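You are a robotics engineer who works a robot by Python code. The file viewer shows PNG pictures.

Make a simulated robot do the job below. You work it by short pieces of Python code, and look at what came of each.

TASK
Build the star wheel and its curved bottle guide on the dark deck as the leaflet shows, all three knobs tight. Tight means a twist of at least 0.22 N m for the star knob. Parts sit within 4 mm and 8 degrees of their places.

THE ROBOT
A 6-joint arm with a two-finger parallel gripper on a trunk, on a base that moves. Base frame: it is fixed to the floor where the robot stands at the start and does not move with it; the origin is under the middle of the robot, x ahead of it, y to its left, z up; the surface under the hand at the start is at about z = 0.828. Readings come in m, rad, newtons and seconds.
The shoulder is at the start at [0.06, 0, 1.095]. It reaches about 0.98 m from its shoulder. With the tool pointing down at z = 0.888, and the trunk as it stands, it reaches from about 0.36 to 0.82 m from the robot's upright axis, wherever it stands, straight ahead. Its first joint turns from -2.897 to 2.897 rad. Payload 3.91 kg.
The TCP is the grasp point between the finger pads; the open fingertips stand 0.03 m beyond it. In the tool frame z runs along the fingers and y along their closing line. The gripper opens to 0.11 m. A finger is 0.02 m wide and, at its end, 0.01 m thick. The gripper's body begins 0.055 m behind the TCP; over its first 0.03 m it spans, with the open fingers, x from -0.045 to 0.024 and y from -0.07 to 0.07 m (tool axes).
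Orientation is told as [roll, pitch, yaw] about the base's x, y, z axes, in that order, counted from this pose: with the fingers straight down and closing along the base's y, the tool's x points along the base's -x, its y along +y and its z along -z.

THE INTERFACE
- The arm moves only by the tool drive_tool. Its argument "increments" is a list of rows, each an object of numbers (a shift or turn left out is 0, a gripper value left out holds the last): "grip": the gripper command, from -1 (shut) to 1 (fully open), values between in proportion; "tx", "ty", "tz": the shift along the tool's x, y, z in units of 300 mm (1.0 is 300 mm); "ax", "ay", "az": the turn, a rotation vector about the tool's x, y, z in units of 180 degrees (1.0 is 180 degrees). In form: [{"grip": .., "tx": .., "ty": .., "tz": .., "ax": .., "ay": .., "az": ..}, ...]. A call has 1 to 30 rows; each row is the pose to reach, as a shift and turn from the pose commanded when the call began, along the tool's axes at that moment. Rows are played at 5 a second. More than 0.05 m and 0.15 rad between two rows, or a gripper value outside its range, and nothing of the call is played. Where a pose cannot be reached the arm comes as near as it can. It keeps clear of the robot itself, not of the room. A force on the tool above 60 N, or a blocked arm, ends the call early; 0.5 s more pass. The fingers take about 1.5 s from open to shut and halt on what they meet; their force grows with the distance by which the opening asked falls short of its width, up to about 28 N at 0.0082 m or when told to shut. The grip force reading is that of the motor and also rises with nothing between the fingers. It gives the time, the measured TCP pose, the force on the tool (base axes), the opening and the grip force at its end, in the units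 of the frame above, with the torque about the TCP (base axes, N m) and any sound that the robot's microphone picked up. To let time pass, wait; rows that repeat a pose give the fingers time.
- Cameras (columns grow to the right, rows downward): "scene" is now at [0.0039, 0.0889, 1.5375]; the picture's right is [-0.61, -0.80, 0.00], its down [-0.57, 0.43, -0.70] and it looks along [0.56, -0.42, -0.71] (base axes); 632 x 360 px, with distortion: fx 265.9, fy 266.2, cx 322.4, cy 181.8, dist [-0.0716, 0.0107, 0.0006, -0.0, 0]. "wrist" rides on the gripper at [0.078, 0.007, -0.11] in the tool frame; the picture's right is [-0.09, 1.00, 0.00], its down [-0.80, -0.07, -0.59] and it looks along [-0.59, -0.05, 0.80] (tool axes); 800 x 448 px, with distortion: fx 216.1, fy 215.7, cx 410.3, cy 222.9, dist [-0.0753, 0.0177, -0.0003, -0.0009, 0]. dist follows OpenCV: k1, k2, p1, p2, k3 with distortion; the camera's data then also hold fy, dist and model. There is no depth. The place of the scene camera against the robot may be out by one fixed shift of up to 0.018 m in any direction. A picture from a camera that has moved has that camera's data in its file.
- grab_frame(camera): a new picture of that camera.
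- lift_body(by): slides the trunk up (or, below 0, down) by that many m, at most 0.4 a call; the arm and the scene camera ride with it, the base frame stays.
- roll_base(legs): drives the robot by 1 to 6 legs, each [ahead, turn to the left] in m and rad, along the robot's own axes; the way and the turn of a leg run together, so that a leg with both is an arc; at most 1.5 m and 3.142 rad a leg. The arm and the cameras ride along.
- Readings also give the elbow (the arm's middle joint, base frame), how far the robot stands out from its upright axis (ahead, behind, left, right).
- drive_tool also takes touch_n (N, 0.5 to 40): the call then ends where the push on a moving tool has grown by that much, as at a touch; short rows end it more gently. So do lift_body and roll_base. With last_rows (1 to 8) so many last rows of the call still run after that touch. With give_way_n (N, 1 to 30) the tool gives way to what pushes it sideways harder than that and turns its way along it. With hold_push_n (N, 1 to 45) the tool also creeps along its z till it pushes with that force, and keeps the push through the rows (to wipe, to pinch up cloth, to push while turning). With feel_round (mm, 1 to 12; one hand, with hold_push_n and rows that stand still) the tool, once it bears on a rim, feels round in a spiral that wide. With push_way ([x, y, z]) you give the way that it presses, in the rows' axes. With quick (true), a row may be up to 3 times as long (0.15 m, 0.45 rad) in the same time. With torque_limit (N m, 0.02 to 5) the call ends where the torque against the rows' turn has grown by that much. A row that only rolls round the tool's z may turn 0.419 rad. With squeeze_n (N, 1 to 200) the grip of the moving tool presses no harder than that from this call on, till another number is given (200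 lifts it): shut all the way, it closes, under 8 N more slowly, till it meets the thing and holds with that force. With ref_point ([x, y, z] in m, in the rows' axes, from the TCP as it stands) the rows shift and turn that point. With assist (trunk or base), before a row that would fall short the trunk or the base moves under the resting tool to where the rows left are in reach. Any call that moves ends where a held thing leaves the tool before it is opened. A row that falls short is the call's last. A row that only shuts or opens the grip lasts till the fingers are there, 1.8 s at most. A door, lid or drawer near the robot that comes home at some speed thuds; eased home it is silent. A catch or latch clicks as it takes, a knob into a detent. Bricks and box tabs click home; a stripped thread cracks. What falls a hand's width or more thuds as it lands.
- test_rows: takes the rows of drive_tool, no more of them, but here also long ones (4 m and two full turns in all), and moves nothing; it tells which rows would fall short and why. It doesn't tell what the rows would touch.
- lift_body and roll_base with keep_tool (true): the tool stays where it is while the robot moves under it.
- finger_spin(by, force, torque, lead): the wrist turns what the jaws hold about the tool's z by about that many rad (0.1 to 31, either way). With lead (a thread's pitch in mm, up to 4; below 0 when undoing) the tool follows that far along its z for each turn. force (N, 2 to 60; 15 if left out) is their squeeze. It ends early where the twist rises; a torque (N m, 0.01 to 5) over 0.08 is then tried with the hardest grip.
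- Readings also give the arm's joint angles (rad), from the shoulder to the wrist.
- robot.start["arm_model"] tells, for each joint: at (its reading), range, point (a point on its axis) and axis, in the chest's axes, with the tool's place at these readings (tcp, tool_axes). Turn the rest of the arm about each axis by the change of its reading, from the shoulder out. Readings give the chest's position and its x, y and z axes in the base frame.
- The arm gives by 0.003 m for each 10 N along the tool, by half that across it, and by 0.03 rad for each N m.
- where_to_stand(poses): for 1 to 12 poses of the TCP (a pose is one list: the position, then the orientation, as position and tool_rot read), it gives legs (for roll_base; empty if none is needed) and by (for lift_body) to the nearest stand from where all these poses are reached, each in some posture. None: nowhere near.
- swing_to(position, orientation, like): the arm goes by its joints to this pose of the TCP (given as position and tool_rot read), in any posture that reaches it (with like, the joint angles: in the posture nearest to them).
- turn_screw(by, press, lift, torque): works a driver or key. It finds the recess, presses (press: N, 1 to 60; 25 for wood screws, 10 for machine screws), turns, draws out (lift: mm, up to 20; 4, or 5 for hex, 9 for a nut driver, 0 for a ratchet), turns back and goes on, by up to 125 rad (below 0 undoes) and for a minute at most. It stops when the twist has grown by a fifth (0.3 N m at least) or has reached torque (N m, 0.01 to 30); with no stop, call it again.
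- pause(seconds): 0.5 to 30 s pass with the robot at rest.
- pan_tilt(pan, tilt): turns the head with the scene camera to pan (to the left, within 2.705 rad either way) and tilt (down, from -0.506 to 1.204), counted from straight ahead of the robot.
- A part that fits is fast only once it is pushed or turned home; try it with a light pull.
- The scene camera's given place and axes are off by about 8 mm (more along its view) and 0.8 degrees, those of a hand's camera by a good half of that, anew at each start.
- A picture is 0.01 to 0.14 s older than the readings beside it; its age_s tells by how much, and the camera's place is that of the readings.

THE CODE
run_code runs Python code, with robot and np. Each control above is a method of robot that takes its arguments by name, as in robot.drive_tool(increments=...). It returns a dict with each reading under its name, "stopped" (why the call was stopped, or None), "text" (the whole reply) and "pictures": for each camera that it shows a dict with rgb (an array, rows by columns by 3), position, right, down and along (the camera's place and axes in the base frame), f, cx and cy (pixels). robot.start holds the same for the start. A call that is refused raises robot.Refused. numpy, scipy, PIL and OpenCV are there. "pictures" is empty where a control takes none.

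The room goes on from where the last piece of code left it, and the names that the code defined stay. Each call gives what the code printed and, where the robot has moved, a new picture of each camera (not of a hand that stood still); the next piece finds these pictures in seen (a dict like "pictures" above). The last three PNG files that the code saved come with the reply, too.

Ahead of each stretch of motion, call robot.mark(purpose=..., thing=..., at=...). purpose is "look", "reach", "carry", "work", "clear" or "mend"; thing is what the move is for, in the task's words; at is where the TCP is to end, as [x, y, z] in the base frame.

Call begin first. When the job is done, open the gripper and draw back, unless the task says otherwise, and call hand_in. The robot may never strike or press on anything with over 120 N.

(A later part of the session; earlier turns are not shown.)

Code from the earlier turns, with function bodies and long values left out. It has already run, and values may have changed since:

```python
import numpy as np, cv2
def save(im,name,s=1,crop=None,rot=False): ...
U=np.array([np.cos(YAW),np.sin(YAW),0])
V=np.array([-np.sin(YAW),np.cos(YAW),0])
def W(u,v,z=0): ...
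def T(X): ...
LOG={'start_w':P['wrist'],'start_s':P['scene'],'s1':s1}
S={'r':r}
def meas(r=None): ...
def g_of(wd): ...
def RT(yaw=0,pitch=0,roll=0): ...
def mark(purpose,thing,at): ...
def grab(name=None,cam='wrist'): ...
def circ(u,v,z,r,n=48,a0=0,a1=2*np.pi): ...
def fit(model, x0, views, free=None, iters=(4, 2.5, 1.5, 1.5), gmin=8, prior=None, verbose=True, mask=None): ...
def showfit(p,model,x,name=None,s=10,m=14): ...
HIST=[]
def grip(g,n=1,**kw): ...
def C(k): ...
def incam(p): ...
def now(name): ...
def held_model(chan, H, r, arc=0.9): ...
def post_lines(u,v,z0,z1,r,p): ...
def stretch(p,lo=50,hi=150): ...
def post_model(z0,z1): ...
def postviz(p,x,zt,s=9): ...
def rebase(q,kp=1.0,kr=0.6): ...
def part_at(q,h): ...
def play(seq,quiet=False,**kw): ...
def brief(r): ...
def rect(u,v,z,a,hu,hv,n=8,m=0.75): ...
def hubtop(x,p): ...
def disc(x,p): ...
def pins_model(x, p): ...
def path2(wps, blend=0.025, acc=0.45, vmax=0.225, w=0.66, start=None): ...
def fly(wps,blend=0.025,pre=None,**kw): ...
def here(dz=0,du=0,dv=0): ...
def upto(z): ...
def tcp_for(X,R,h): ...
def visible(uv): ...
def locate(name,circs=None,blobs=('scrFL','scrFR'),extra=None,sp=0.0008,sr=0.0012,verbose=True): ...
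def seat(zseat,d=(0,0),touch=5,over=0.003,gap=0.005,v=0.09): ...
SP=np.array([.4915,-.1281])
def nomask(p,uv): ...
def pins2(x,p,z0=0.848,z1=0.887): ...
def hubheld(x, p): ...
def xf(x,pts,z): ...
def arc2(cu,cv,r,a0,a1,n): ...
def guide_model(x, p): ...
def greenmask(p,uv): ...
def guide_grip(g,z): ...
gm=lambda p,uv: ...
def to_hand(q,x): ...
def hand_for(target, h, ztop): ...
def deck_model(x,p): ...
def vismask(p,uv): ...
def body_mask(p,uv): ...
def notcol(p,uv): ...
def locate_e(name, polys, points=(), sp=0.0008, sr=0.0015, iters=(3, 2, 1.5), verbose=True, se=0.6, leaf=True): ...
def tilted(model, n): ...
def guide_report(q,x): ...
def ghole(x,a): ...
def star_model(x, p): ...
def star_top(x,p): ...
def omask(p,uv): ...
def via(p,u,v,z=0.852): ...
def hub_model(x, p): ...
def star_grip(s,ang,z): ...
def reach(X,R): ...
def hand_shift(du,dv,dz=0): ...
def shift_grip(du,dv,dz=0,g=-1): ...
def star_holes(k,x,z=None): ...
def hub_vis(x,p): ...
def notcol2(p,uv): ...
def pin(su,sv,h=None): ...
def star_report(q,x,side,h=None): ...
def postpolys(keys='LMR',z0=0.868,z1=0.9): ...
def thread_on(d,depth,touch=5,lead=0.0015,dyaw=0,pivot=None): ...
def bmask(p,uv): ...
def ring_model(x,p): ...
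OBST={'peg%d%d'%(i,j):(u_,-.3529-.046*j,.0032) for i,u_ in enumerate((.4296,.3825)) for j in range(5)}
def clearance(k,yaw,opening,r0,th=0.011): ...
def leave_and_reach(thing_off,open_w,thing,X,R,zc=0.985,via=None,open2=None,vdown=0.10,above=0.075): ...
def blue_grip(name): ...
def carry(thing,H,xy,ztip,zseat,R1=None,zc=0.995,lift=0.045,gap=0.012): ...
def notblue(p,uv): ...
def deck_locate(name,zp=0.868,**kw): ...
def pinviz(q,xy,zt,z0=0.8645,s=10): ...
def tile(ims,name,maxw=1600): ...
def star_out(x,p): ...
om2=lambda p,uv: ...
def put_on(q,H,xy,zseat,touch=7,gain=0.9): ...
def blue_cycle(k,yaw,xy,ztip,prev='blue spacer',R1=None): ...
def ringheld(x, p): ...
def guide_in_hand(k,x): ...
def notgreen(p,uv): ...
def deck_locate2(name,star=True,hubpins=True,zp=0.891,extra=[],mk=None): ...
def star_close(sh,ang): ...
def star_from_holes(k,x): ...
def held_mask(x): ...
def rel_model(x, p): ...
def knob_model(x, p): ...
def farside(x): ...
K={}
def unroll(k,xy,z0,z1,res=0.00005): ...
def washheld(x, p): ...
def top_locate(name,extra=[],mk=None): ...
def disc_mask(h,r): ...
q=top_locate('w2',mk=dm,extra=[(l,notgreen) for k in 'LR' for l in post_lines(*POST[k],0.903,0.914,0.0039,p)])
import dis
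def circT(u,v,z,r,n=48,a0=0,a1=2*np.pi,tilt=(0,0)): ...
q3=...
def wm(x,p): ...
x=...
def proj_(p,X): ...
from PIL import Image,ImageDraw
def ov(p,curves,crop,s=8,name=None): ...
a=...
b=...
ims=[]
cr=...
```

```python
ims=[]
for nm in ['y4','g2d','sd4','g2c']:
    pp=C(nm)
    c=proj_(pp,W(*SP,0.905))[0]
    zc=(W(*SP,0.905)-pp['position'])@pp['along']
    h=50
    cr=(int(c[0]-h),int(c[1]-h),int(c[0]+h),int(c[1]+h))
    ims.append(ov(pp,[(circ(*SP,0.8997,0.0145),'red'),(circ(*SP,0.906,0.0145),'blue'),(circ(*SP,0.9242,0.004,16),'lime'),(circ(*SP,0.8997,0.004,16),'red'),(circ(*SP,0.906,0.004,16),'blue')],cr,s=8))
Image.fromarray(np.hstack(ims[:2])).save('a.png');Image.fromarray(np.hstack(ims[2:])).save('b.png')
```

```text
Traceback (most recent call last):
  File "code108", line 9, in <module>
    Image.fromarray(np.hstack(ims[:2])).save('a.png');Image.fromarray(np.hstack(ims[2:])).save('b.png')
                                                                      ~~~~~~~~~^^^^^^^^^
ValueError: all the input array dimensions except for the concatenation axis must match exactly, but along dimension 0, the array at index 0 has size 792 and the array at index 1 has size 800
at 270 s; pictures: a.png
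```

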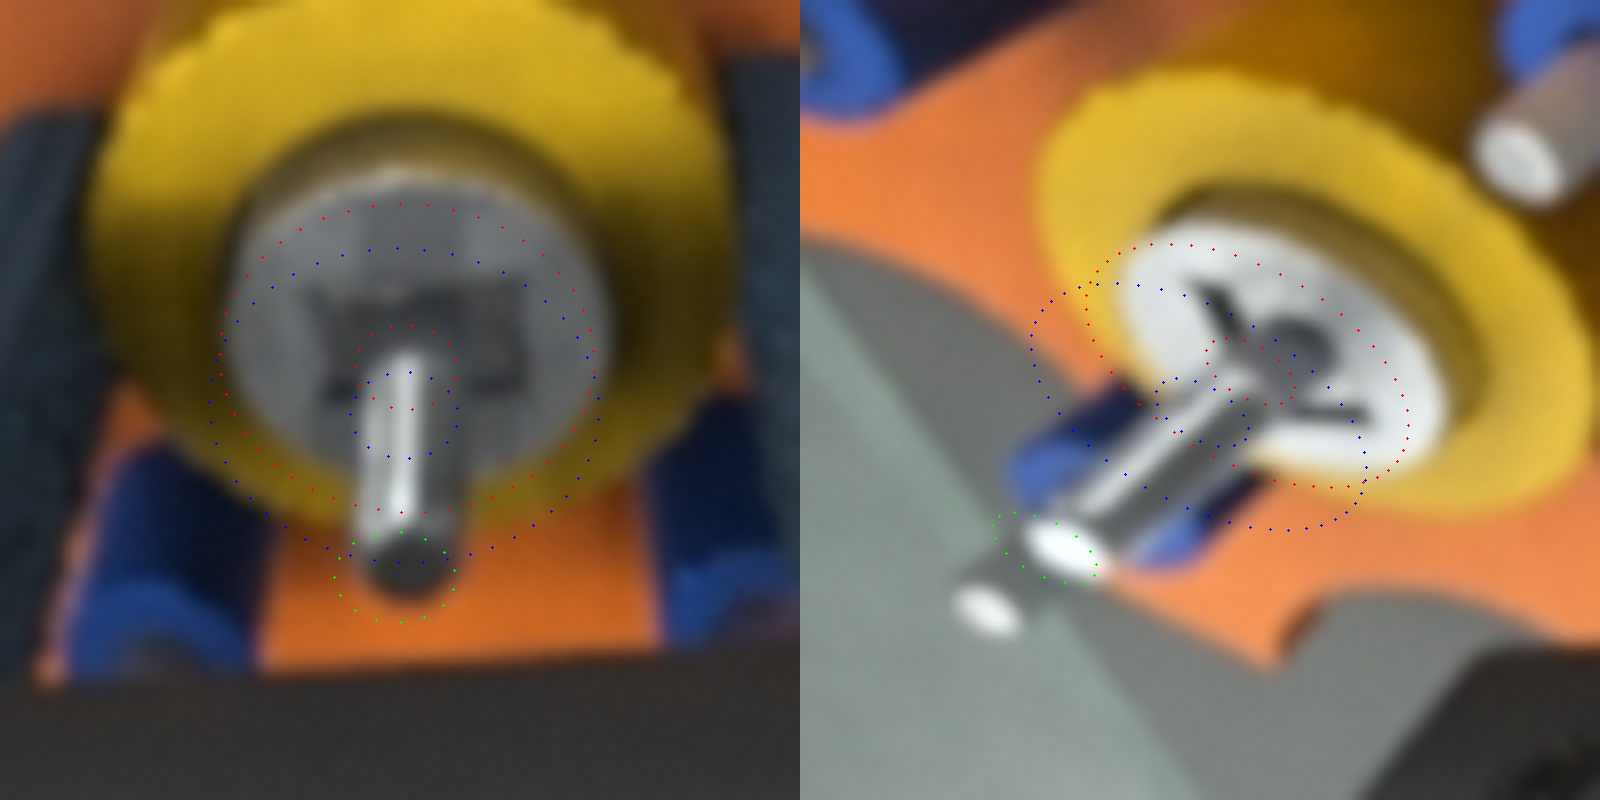

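```python
r=robot.pause(seconds=1.0)
print(r['text'])
Fm=np.array(r['ft_force']);Mm=np.array(r['moment'])
print(T(Fm),T(Mm))
print(HIST[-3:])
print(LOG['w2'].keys())
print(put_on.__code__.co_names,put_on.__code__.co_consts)
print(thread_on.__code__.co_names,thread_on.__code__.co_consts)
```

```text
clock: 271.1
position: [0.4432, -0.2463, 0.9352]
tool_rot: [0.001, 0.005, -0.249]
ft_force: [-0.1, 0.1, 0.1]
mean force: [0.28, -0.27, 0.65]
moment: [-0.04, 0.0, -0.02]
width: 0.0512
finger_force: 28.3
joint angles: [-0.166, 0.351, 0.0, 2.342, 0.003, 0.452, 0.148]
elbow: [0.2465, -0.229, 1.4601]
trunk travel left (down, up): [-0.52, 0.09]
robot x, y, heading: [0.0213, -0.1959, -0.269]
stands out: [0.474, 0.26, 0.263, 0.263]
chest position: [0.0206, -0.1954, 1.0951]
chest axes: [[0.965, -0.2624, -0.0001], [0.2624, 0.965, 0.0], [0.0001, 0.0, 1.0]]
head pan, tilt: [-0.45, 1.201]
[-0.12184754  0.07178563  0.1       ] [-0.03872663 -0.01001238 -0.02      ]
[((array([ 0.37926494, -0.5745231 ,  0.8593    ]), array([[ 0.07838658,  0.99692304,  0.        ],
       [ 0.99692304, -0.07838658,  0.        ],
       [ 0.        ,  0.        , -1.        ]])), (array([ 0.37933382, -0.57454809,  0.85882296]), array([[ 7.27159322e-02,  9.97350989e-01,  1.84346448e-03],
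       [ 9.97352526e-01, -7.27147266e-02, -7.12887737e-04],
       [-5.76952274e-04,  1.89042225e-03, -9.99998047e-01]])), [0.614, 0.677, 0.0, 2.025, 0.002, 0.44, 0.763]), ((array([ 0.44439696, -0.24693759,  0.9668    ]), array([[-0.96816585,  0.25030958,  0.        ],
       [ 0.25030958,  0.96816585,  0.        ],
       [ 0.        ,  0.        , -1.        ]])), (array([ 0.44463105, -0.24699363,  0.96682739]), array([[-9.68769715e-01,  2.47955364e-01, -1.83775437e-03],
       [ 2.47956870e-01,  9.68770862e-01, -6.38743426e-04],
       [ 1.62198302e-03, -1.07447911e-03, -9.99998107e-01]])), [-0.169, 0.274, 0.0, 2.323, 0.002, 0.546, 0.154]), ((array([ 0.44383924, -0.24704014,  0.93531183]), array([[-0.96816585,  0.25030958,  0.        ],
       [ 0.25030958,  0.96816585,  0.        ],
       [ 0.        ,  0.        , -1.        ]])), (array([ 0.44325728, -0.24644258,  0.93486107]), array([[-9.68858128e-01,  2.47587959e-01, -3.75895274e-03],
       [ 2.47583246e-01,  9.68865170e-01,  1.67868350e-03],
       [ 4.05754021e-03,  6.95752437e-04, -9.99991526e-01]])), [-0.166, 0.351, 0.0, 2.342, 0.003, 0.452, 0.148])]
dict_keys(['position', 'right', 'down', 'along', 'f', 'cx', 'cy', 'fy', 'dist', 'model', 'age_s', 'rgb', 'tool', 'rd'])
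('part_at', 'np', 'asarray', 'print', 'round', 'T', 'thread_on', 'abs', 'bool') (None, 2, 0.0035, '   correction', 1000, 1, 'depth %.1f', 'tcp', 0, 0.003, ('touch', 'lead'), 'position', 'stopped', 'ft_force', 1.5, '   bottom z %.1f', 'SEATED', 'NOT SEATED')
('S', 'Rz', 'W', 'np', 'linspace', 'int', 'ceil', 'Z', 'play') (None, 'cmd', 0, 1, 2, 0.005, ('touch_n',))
at 271 s; pictures: scene, wrist
```

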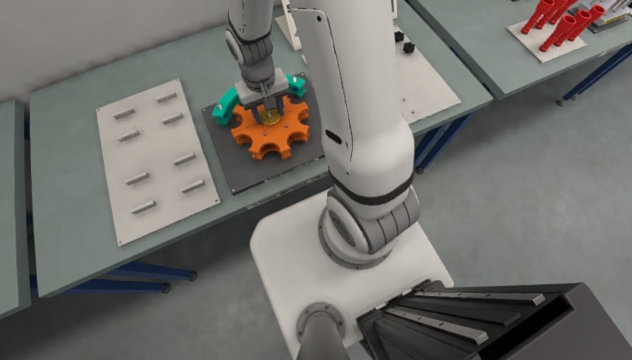

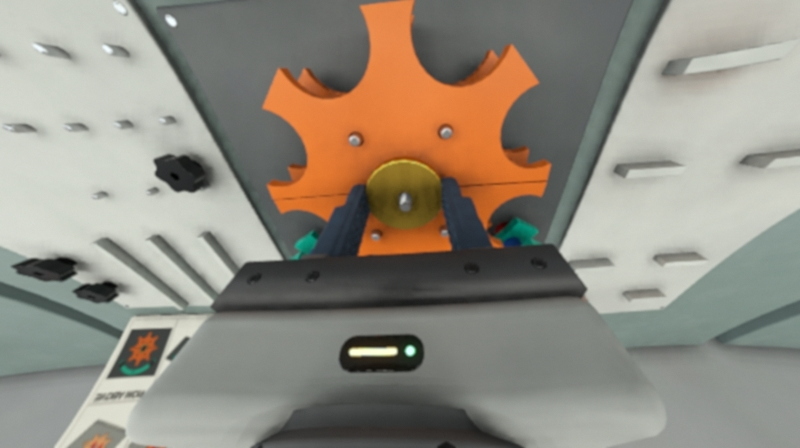

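```python
from scipy.ndimage import map_coordinates
from scipy.optimize import least_squares
def edgepts(p,chan,X,nrm,half=3.0,sign=0):
    im=p['rgb'].astype(float); ch=chan(im)
    uv=proj_(p,X); uv2=proj_(p,X+nrm*0.001); n=uv2-uv; n/=np.linalg.norm(n,axis=1)[:,None]
    t=np.arange(-half,half+.01,0.1); out=[]
    for a,b in zip(uv,n):
        pts=a+t[:,None]*b
        vals=map_coordinates(ch,[pts[:,1],pts[:,0]],order=3)
        g=np.gradient(vals)*(sign if sign else 1)
        g=g if sign else abs(g)
        w=np.clip(g-0.5*g.max(),0,None)
        out.append(a+b*(w@t)/w.sum())
    return np.array(out)
def back(p,uv,z):
    out=[]
    for a in uv:
        f=lambda x:proj_(p,W(x[0],x[1],z))[0]-a
        out.append(least_squares(f,[SP[0],SP[1]],x_scale=0.001).x)
    return np.array(out)
hue=lambda im:(im[...,1]-im[...,2])/(im[...,0]+im[...,1]+1)*0+im[...,1]/(im[...,0]+1)
def washfit(p,c,z):
    a=np.r_[np.linspace(-0.95,0.95,25)]
    nrm=np.array([np.cos(t)*U+np.sin(t)*V for t in a]); X=W(c[0],c[1],z)+0.0275*nrm
    e=back(p,edgepts(p,hue,X,nrm,sign=-1),z)
    a=np.pi+np.linspace(-1.1,1.1,25)
    nrm=np.array([np.cos(t)*U+np.sin(t)*V for t in a]); X=W(c[0],c[1],z)+0.0258*nrm
    e2=back(p,edgepts(p,lambda im:im[...,0]+im[...,1],X,nrm,sign=1,half=2.5),z)
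    def cf(e):
        s=least_squares(lambda x:np.hypot(e[:,0]-x[0],e[:,1]-x[1])-x[2],[c[0],c[1],0.027],x_scale=0.001)
        return np.round(s.x*1000,2),round(np.std(s.fun)*1000,2)
    print('far',cf(e),'near',cf(e2),'both',cf(np.vstack([e,e2])))
washfit(q,(0.4918,-0.1286),0.9434)
for z in (0.911,0.912,0.913): washfit(q3,(0.4918,-0.1286),z)
a=np.linspace(-2.0,2.0,21); nrm=np.array([np.cos(t)*U+np.sin(t)*V for t in a])
e=back(q3,edgepts(q3,lambda im:im[...,2],W(*SP,0.9242)+0.0037*nrm,nrm,sign=-1),0.9242)
s=least_squares(lambda x:np.hypot(e[:,0]-x[0],e[:,1]-x[1])-x[2],[*SP,0.004],x_scale=0.001);print('stud',np.round(s.x*1000,2))
```

```text
far (array([ 492.22, -127.36,   26.5 ]), np.float64(0.17)) near (array([ 492.87, -127.7 ,   26.85]), np.float64(0.11)) both (array([ 492.32, -127.55,   26.41]), np.float64(0.18))
far (array([ 492.91, -128.4 ,   26.81]), np.float64(0.2)) near (array([ 492.61, -128.74,   26.52]), np.float64(0.12)) both (array([ 492.93, -128.58,   26.79]), np.float64(0.19))
far (array([ 492.38, -128.33,   26.58]), np.float64(0.21)) near (array([ 491.9 , -128.68,   26.21]), np.float64(0.13)) both (array([ 492.36, -128.52,   26.58]), np.float64(0.21))
far (array([ 491.72, -128.31,   26.46]), np.float64(0.17)) near (array([ 491.28, -128.59,   25.97]), np.float64(0.14)) both (array([ 491.79, -128.47,   26.39]), np.float64(0.19))
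stud [ 490.85 -127.71    3.89]
at 271 s; pictures: none, as the robot has not moved
```

```python
S['r']=r
mark('carry','brass washer',W(*SP,0.9305))
r=thread_on((-0.0001,0.0006),0.0048,touch=8,lead=0.0002)
p=now('w4')
q4=top_locate('w4',[],disc_mask((SP[0],SP[1],0.90,0.925),0.034))
for z in (0.906,0.908,0.910): washfit(q4,(0.4918,-0.1283),z)
save(p['rgb'],'w4.png',6,(330,130,490,270))
```

```text
t=271.8 uvz [ 491.5 -127.3  931.3] rpy [0.    0.005 0.001] F [0.  0.  1.4] M [-0.07  0.03  0.01] w 0.0512 gf 28.0 q [-0.168, 0.361, 0.0, 2.34, 0.002, 0.443, 0.154] chest z 1.0952
   meas-cmd mm [0.1 0.2 0.8] mrad [-0.  5.  1.]
   mid uvz [ 491.8 -127.4  931.2] rpy [-0.1  4.7  0.3]  minus cmd [0.3 0.  0.7] [-0.1  4.7  0.3]
   located [ 491.3 -127.8  931.2] rpy [1.9 2.1 1.1]
far (array([ 493.56, -127.98,   27.26]), np.float64(0.14)) near (array([ 493.83, -128.09,   26.9 ]), np.float64(0.11)) both (array([ 493.9 , -128.03,   26.97]), np.float64(0.13))
far (array([ 492.35, -127.74,   26.95]), np.float64(0.16)) near (array([ 492.58, -127.93,   26.41]), np.float64(0.1)) both (array([ 492.78, -127.84,   26.58]), np.float64(0.15))
far (array([ 491.15, -127.74,   26.66]), np.float64(0.15)) near (array([ 491.16, -127.77,   25.76]), np.float64(0.14)) both (array([ 491.68, -127.76,   26.19]), np.float64(0.17))
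at 272 s; pictures: scene, wrist, w4.png
```

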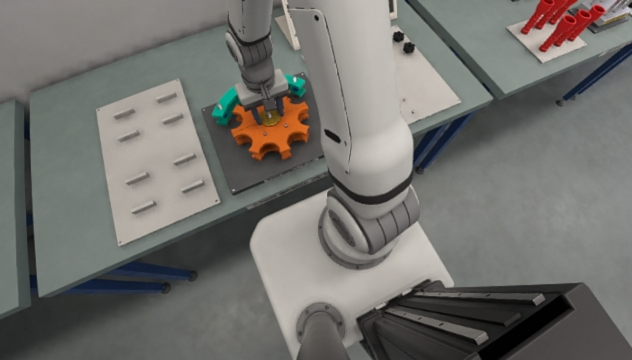

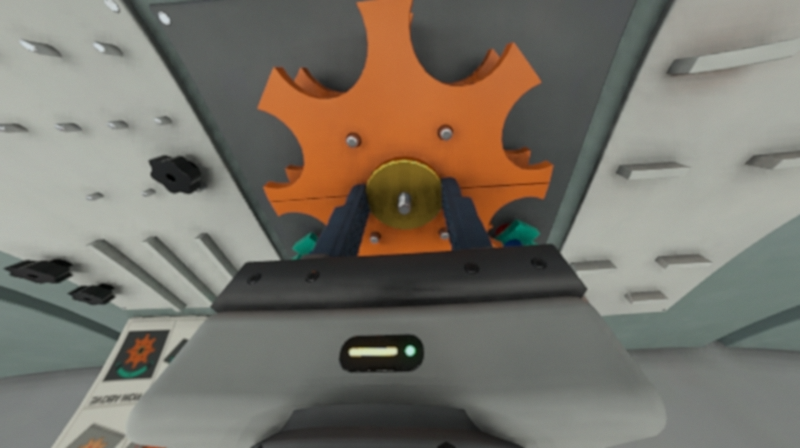

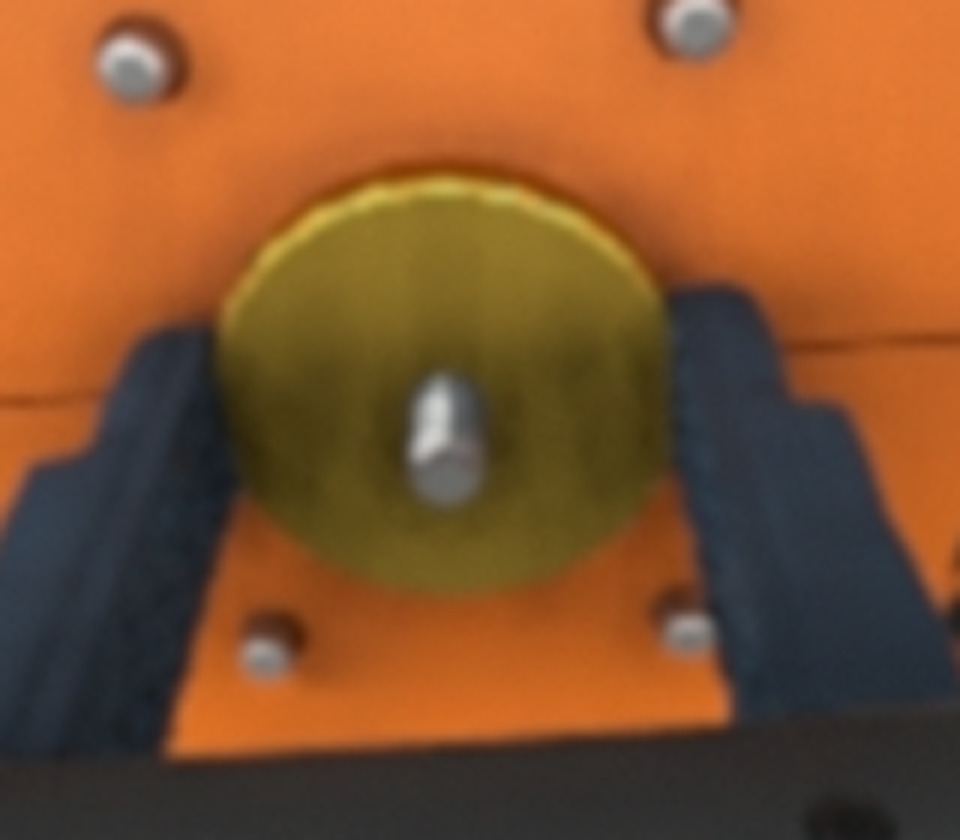

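```python
mark('clear','brass washer',W(*SP,0.985))
r=grip(g_of(0.064))
p=now('w5')
q5=top_locate('w5',[],disc_mask((SP[0],SP[1],0.90,0.925),0.034))
for z in (0.905,0.906,0.907): washfit(q5,(0.4918,-0.1283),z)
save(p['rgb'],'w5.png',6,(330,130,490,270))
for k,v in K.items(): print(k,np.round(v,4))
```

```text
t=272.6 uvz [ 491.2 -128.1  930.1] rpy [0.    0.005 0.001] F [ 0.6 -0.6 -0.2] M [-0.02 -0.01  0.01] w 0.0644 gf 0.1 q [-0.169, 0.365, 0.0, 2.34, 0.0, 0.442, 0.154] chest z 1.0951
   >> mean force: [-0.07, -0.61, 0.91]
   meas-cmd mm [-0.2 -0.6 -0.4] mrad [-0.  5.  1.]
   mid uvz [ 491.6 -127.4  929.7] rpy [0.7 4.8 1.1]  minus cmd [ 0.2  0.1 -0.8] [0.7 4.8 1.1]
   located [ 491.5 -127.7  929.8] rpy [1.3 1.6 1.5]
far (array([ 493.02, -128.15,   28.32]), np.float64(0.16)) near (array([ 494.24, -128.18,   26.89]), np.float64(0.08)) both (array([ 494.47, -128.17,   27.1 ]), np.float64(0.2))
far (array([ 492.87, -127.96,   27.96]), np.float64(0.19)) near (array([ 493.94, -128.06,   26.88]), np.float64(0.09)) both (array([ 494.04, -128.02,   26.98]), np.float64(0.2))
far (array([ 492.35, -127.79,   27.76]), np.float64(0.23)) near (array([ 493.24, -127.98,   26.56]), np.float64(0.1)) both (array([ 493.49, -127.89,   26.79]), np.float64(0.22))
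k3 [ 0.6656 -0.6657  0.4728  0.839   0.0206  0.0022  0.0048]
k2 [ 0.6032 -0.6672  0.3543  0.8497  0.0189  0.002   0.0045]
k1 [ 0.4788 -0.3632  0.3779  0.8525  0.0186  0.002   0.0041]
at 273 s; pictures: scene, wrist, w5.png
```

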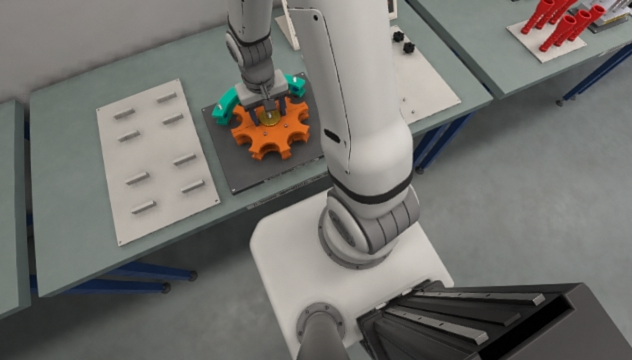

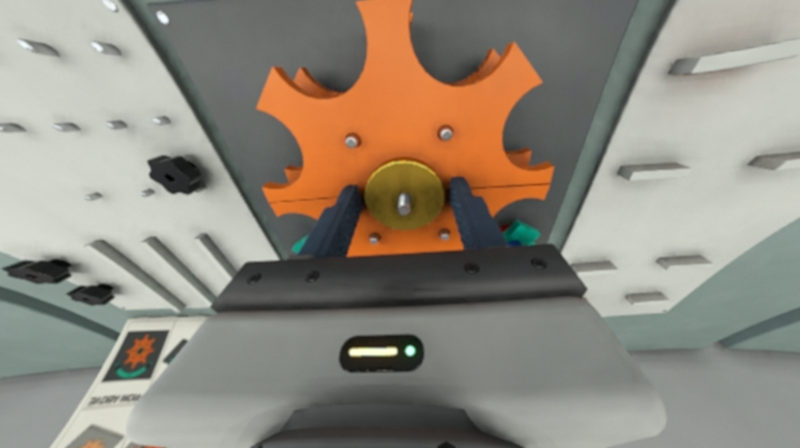

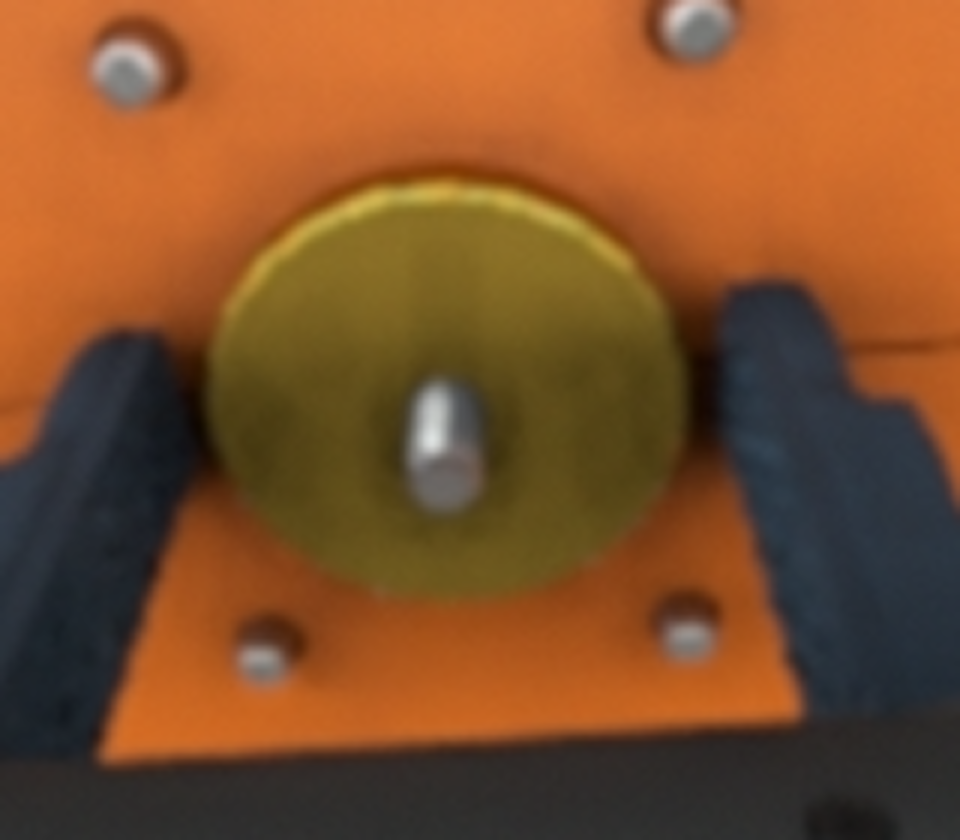

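```python
cr=(355,145,455,240)
a=ov(q5,[(circ(*SP,0.906,0.028,72),'red'),(circ(*SP,0.8997,0.028,72),'blue'),(circ(*SP,0.9242,0.004,16),'white'),(circ(*SP,0.906,0.004,16),'red')],cr)
b=ov(q5,[(circ(*SP,0.908,0.028,72),'red'),(circ(*SP,0.902,0.028,72),'blue'),(circ(*SP,0.9242,0.004,16),'white'),(circ(*SP,0.908,0.004,16),'red')],cr)
Image.fromarray(np.hstack([a,b])).save('ab.png')
p1=C('w1');p0=C('w0')
print(T(p1['tool'][0]) if isinstance(p1['tool'],tuple) else p1['tool'])
save(p1['rgb'],'w1.png',8,(355,145,455,240))
save(p0['rgb'],'w0.png',8,(355,135,455,240))
```

```text
[ 0.51103147 -0.46168116  0.859     ]
at 273 s; pictures: ab.png, w1.png, w0.png
```

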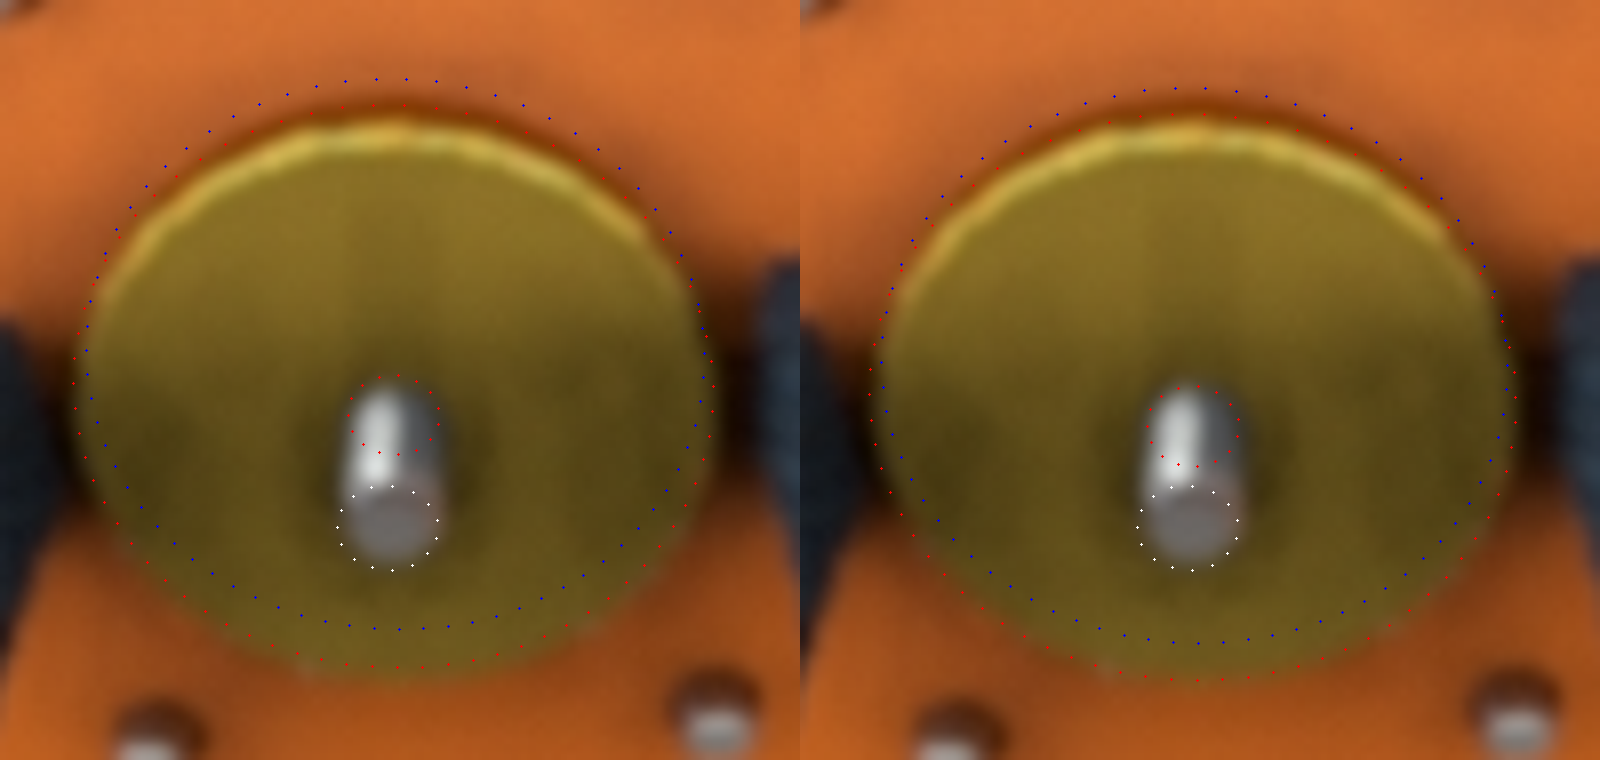

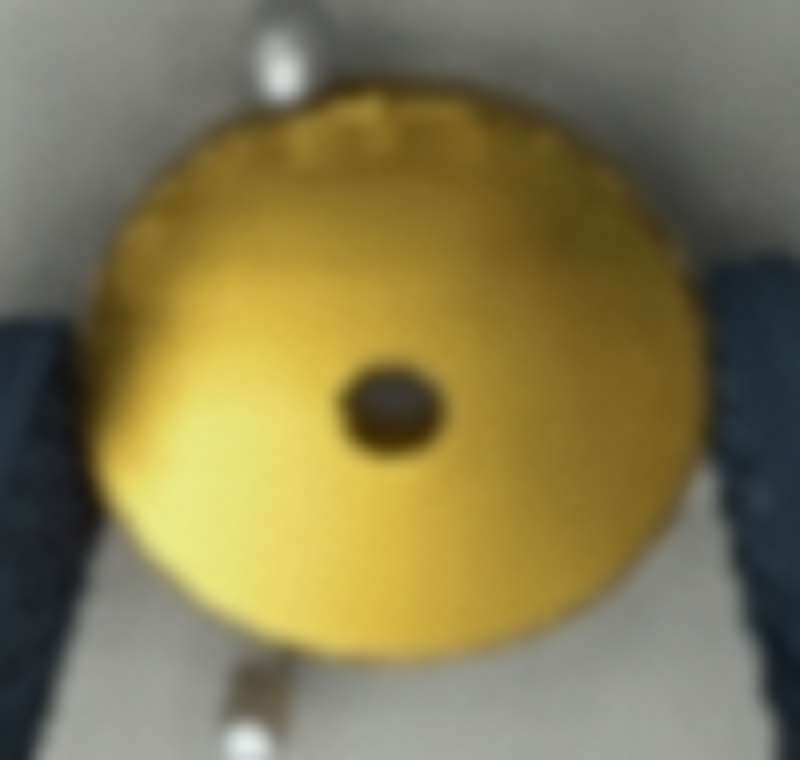

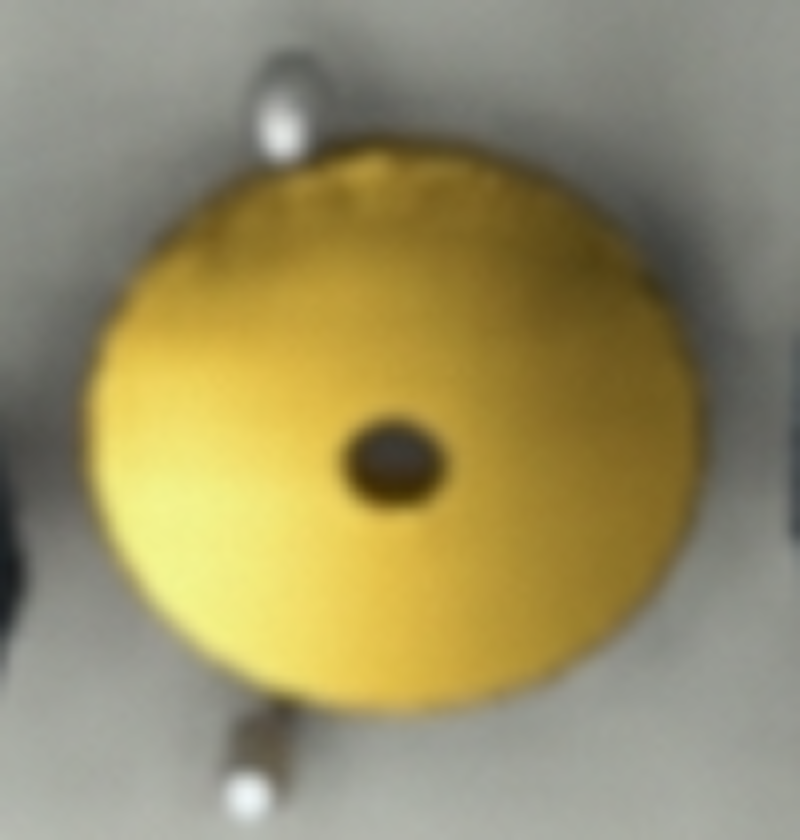

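```python
def brief_dis(f):
    out=[]
    for i in dis.get_instructions(f):
        if i.opname in('RESUME','PUSH_NULL','CACHE','PRECALL','COPY','NOT_TAKEN'): continue
        out.append((i.argrepr or i.opname) if i.opname.startswith('LOAD') else i.opname.lower()+(':'+i.argrepr if i.argrepr else (':%s'%i.arg if i.arg is not None else '')))
    print(f.__name__,' '.join(out).replace(' + NULL','').replace('NULL + ',''))
brief_dis(leave_and_reach); brief_dis(carry); brief_dis(put_on); brief_dis(shift_grip); brief_dis(knob_model); brief_dis(to_hand); brief_dis(incam); brief_dis(top_locate)
for y in (22,-38): print(y, clearance(K['k1'],np.radians(y),0.052,0.0186) if False else '')
print(OBST.keys())
```

```text
_load_fast:m, zc 0.005 binary_op:- m 2 store_subscr f 0.15 compare_op:bool(>) pop_jump_if_false:to L3 m Slerp 0 1 build_list:2 Rot from_matrix|self Rc, R build_list:2 call:1 call:2 f call:1 as_matrix|self call:0 None g2_ build_tuple:4 build_list:1 jump_forward:to L4 build_list:0 store_fast:via fly c, Rc build_tuple:2 build_list:1 via binary_op:+ A_, R None g2_ build_tuple:4 X, R vdown build_tuple:3 build_list:2 binary_op:+ call:1 return_value
carry R1 pop_jump_if_not_none:to L1 RT 0 call:1 jump_forward:to L2 R1 store_fast:R1 S 'cmd' binary_subscr 1 binary_subscr store_fast:Rc tcp_for W build_list:0 xy list_extend:1 ztip, gap binary_op:+ list_append:1 call_intrinsic_1:INTRINSIC_LIST_TO_TUPLE call_function_ex:0 R1, H call:3 BIAS binary_op:+ store_fast:goal mark 'carry' thing tcp_for W build_list:0 xy list_extend:1 zseat list_append:1 call_intrinsic_1:INTRINSIC_LIST_TO_TUPLE call_function_ex:0 R1, H call:3 call:3 pop_top here lift call:1 store_fast_load_fast:c, goal copy|self call:0 store_fast:A_ max zc, goal 2 binary_subscr 0.035 binary_op:+ call:2 A_ 2 store_subscr float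 np clip|self -0.31 T c call:1 1 binary_subscr binary_op:- T A_ call:1 1 binary_subscr T c call:1 1 binary_subscr binary_op:- binary_op:/ 0.05 0.9 call:3 call:1 store_fast_load_fast:f, c f, A_ c binary_op:- binary_op:* binary_op:+ store_fast_load_fast:m, zc m 2 store_subscr np linalg norm|self m, c binary_op:- None 2 binary_slice call:1 0.06 compare_op:bool(<) pop_jump_if_false:to L3 upto zc call:1 Rc build_tuple:2 build_list:1 store_fast:wp jump_forward:to L4 c, Rc build_tuple:2 m Slerp 0 1 build_list:2 Rot from_matrix|self Rc, R1 build_list:2 call:1 call:2 f call:1 as_matrix|self call:0 build_tuple:2 build_list:2 store_fast:wp fly wp, A_ R1 build_tuple:2 goal, R1 0.07 build_tuple:3 build_list:2 binary_op:+ call:1 return_value
put_on part_at q, H call:2 store_fast:X np asarray|self xy call:1 X None 2 binary_slice binary_op:- gain binary_op:* store_fast_load_fast:d, X 2 binary_subscr zseat binary_op:- 0.0035 binary_op:+ store_fast:depth print '   correction' np round|self d 1000 binary_op:* 1 call:2 'depth %.1f' depth 1000 binary_op:* binary_op:% call:3 pop_top T q 'tcp' binary_subscr 0 binary_subscr call:1 2 binary_subscr store_fast:z0 thread_on d, depth touch 0.003 ('touch', 'lead') call_kw:4 store_fast:r r 'position' binary_subscr 2 binary_subscr H 2 binary_subscr binary_op:+ store_fast:zb abs zb, zseat binary_op:- call:1 0.003 compare_op:< to_bool pop_jump_if_false:to L1 pop_top bool r 'stopped' binary_subscr call:1 to_bool pop_jump_if_true:to L1 pop_top r 'ft_force' binary_subscr 2 binary_subscr 1.5 compare_op:> store_fast:ok print '   bottom z %.1f' zb 1000 binary_op:* binary_op:% ok to_bool pop_jump_if_false:to L2 'SEATED' call:2 pop_top ok return_value 'NOT SEATED' call:2 pop_top ok return_value
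shift_grip hand_shift du, dv dz call:3 store_fast:c S 'cmd' binary_subscr 1 binary_subscr store_fast:R play c, R None build_tuple:3 c, R g build_tuple:3 build_list:2 call:1 return_value
knob_model np linspace|self 0 2 np pi binary_op:* 97 call:3 store_fast_load_fast:a, x 4 binary_subscr x 5 binary_subscr np cos|self 6 a, x 2 binary_subscr binary_op:- binary_op:* call:1 binary_op:* binary_op:+ store_fast:rr x 0 binary_subscr rr np cos|self a call:1 binary_op:* binary_op:+ None None build_slice:2 None build_tuple:2 binary_subscr U binary_op:* x 1 binary_subscr rr np sin|self a call:1 binary_op:* binary_op:+ None None build_slice:2 None build_tuple:2 binary_subscr V binary_op:* binary_op:+ x 3 binary_subscr Z binary_op:* binary_op:+ None build_tuple:2 circ x 0 binary_subscr x 1 binary_subscr x 3 binary_subscr x 6 binary_subscr 24 call:5 None build_tuple:2 build_list:2 return_value
to_hand q 'tcp' binary_subscr unpack_sequence:2 store_fast_store_fast:tp, R T RT 0 call:1 R T binary_op:@ W x 0 binary_subscr x 1 binary_subscr x 3 binary_subscr call:3 tp binary_op:- binary_op:@ call:1 store_fast:h np array|self h 0 binary_subscr h 1 binary_subscr x 2 binary_subscr R2rpy Rz YAW unary_negative call:1 R binary_op:@ call:1 2 binary_subscr binary_op:- h 2 binary_subscr build_list:4 call:1 return_value
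incam RT 0 call:1 store_fast:R MR Rot from_rotvec|self CAL 3 None binary_slice call:1 as_matrix|self call:0 T binary_op:@ R T binary_op:@ store_fast:Cm dict p call:1 store_fast_load_fast:q, q update|self R MT CAL None 3 binary_slice binary_op:+ binary_op:@ Cm 0 binary_subscr Cm 1 binary_subscr Cm 2 binary_subscr ('position', 'right', 'down', 'along') call_kw:4 pop_top q return_value
top_locate make_cell:m0 C name call:1 store_fast_load_fast:p, mk to_bool pop_jump_if_true:to L1 pop_top <code object <lambda> at 0x7f91d0419460, file "code96", line 9> make_function store_deref:m0 m0 build_tuple:1 <code object <lambda> at 0x7f91d0413d30, file "code96", line 9> make_function set_function_attribute:closure store_fast:mm DECK get_iter l _ swap:3 build_list:0 swap:2 get_iter for_iter:to L3 unpack_sequence:2 store_fast_store_fast:l, _ l m0 build_tuple:1 <code object <lambda> at 0x7f91d0413c30, file "code96", line 10> make_function set_function_attribute:closure build_tuple:2 list_append:2 jump_backward:to L2 end_for pop_top swap:3 store_fast:_ store_fast:l extra binary_op:+ store_fast:polys polys (1, -1) get_iter su sv swap:3 build_list:0 swap:2 get_iter for_iter:to L7 store_fast:su (1, -1) get_iter get_iter for_iter:to L6 store_fast:sv circ build_list:0 pin su, sv call:2 list_extend:1 0.9045 list_append:1 0.0032 list_append:1 14 list_append:1 call_intrinsic_1:INTRINSIC_LIST_TO_TUPLE call_function_ex:0 mm build_tuple:2 list_append:3 jump_backward:to L5 end_for pop_top jump_backward:to L4 end_for pop_top swap:3 store_fast:sv store_fast:su binary_op:+= store_fast:polys polys TOPL get_iter l swap:2 build_list:0 swap:2 get_iter for_iter:to L9 store_fast_load_fast:l, l m0 build_tuple:1 <code object <lambda> at 0x7f91d0413e30, file "code96", line 12> make_function set_function_attribute:closure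 build_tuple:2 list_append:2 jump_backward:to L8 end_for pop_top swap:2 store_fast:l binary_op:+= store_fast:polys locate_e name, polys build_list:0 False ('verbose',) call_kw:4 store_fast:q print '   located' np round|self T q 'tcp' binary_subscr 0 binary_subscr call:1 1000 binary_op:* 1 call:2 'rpy' np round|self R2rpy Rz YAW unary_negative call:1 q 'tcp' binary_subscr 1 binary_subscr binary_op:@ call:1 1000 binary_op:* 1 call:2 call:4 pop_top q return_value swap:2 pop_top swap:3 store_fast:_ store_fast:l reraise:0 swap:2 pop_top swap:3 store_fast:sv store_fast:su reraise:0 swap:2 pop_top swap:2 store_fast:l reraise:0
22 
-38 
dict_keys(['peg00', 'peg01', 'peg02', 'peg03', 'peg04', 'peg10', 'peg11', 'peg12', 'peg13', 'peg14', 'kp0', 'kp1', 'kp2', 'b1', 'k1', 'k2', 'k3', 'rail0_0', 'rail0_1', 'rail0_2', 'rail0_3', 'rail0_4', 'rail0_5', 'rail0_6', 'rail0_7', 'rail0_8', 'rail0_9', 'rail0_10', 'rail0_11', 'rail0_12', 'rail0_13', 'rail0_14', 'rail0_15', 'rail0_16', 'rail0_17', 'rail0_18', 'rail0_19', 'rail0_20', 'rail0_21', 'rail0_22', 'rail0_23', 'rail0_24', 'rail0_25', 'rail0_26', 'rail0_27', 'rail1_0', 'rail1_1', 'rail1_2', 'rail1_3', 'rail1_4', 'rail1_5', 'rail1_6', 'rail1_7', 'rail1_8', 'rail1_9', 'rail1_10', 'rail1_11', 'rail1_12', 'rail1_13', 'rail1_14', 'rail1_15', 'rail1_16', 'rail1_17', 'rail1_18', 'rail1_19', 'rail1_20', 'rail1_21', 'rail1_22', 'rail1_23', 'rail1_24', 'rail1_25', 'rail1_26', 'rail1_27', 'rail2_0', 'rail2_1', 'rail2_2', 'rail2_3', 'rail2_4', 'rail2_5', 'rail2_6', 'rail2_7', 'rail2_8', 'rail2_9', 'rail2_10', 'rail2_11', 'rail2_12', 'rail2_13', 'rail2_14', 'rail2_15', 'rail2_16', 'rail2_17', 'rail2_18', 'rail2_19', 'rail2_20', 'rail2_21', 'rail2_22', 'rail2_23', 'rail2_24', 'rail2_25', 'rail2_26', 'rail2_27', 'deck0', 'deck1', 'deck2', 'deck3', 'deck4',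 'deck5', 'deck6', 'deck7', 'deck8', 'deck9', 'deck10', 'deck11', 'deck12', 'deck13', 'deck14', 'deck15', 'deck16', 'deck17', 'deck18', 'deck19', 'deck20', 'deck21', 'deck22', 'deck23', 'deck24', 'deck25', 'deck26', 'deck27', 'deck28', 'deck29', 'deck30'])
at 273 s; pictures: none, as the robot has not moved
```

```python
k=K['k1']; R1=RT(np.radians(22)); X=W(k[0],k[1],0.866)
print(clearance('k1',np.radians(22),0.052,0.0186) if False else '', {n:np.round(OBST[n],4) for n in ('kp0','kp1','kp2','b1')})
mark('reach','star knob',X)
R0=S['cmd'][1]
r=fly([(upto(0.978),R0),(W(k[0]+0.002,k[1]+0.03,0.972),R1,None,g_of(0.054)),(W(k[0],k[1],0.935),R1),(X,R1,0.09)])
p=now('k1a')
save(p['rgb'],'k1a.png',6,(330,130,490,270))
```

```text
{'kp0': array([ 0.498, -0.363,  0.004]), 'kp1': array([ 0.498, -0.429,  0.004]), 'kp2': array([ 0.498, -0.495,  0.004]), 'b1': array([ 0.5386, -0.3584,  0.01  ])}
   rows 13
t=275.7 uvz [ 479.9 -362.8  866.2] rpy [0.002 0.003 0.385] F [0.6 0.6 0.3] M [-0.01 -0.    0.  ] w 0.0544 gf 0.0 q [0.456, 0.565, 0.0, 2.267, -0.009, 0.312, -0.846] chest z 1.0952
   meas-cmd mm [1.1 0.4 0.2] mrad [   0.3    3.6 -252. ]
   mid uvz [ 480.1 -363.1  865.5] rpy [  0.9   2.8 511.5]  minus cmd [ 1.3  0.2 -0.5] [  -0.7    2.9 -125.4]
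at 276 s; pictures: scene, wrist, k1a.png
```

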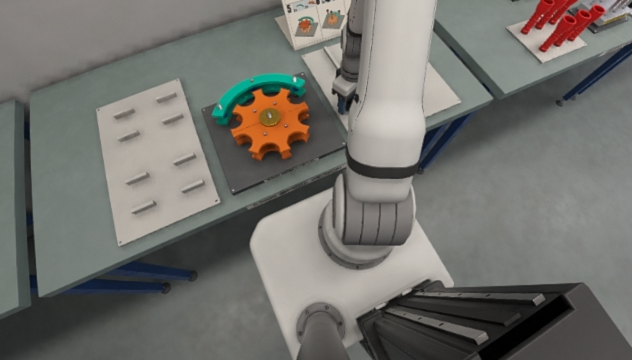

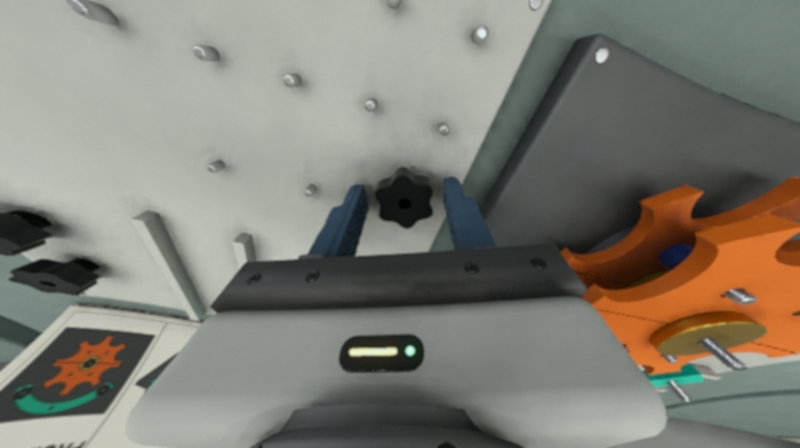

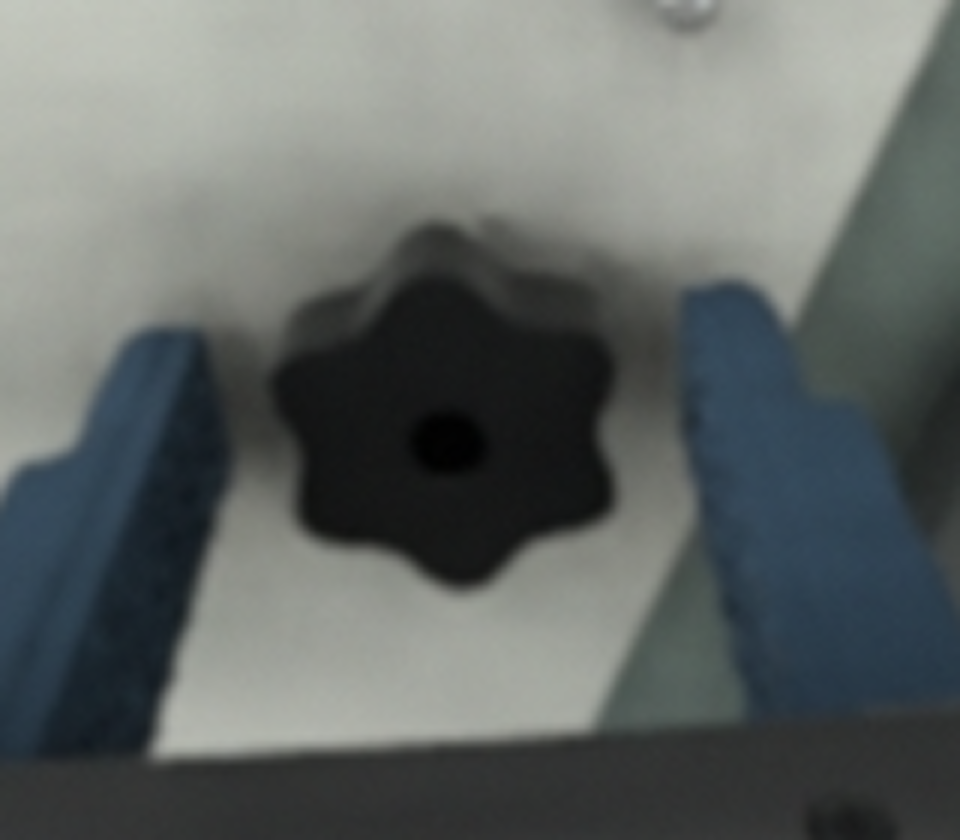

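```python
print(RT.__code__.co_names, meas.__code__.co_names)
R0=np.diag([-1.,1.,-1.])
print(np.round(RT(np.radians(22))-S['cmd'][1],6))
HIST.pop()
p=now('k1a')
ph=incam(p)
x=fit(knob_model,np.array([0,0,0,0.8527-0.866,0.0186,0.002,0.0042]),[ph],free=[0,1,2,3,4,5,6],verbose=True)
x=x[0] if isinstance(x,tuple) else x
print(np.round(x*1000,1))
showfit(ph,knob_model,x,'f.png')
save(p['rgb'],'ws.png',7,(630,280,790,410))
s=grab('s_w','scene'); save(s['rgb'],'s_w.png',9,(205,65,320,170))
```

```text
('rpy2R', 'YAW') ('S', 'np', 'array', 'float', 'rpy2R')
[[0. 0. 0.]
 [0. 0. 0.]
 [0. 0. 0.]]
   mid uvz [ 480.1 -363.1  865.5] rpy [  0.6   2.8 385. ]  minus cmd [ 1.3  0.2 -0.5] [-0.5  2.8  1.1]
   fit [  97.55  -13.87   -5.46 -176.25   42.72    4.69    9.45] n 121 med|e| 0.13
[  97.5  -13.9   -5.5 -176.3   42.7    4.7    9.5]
at 276 s; pictures: f.png, ws.png, s_w.png
```

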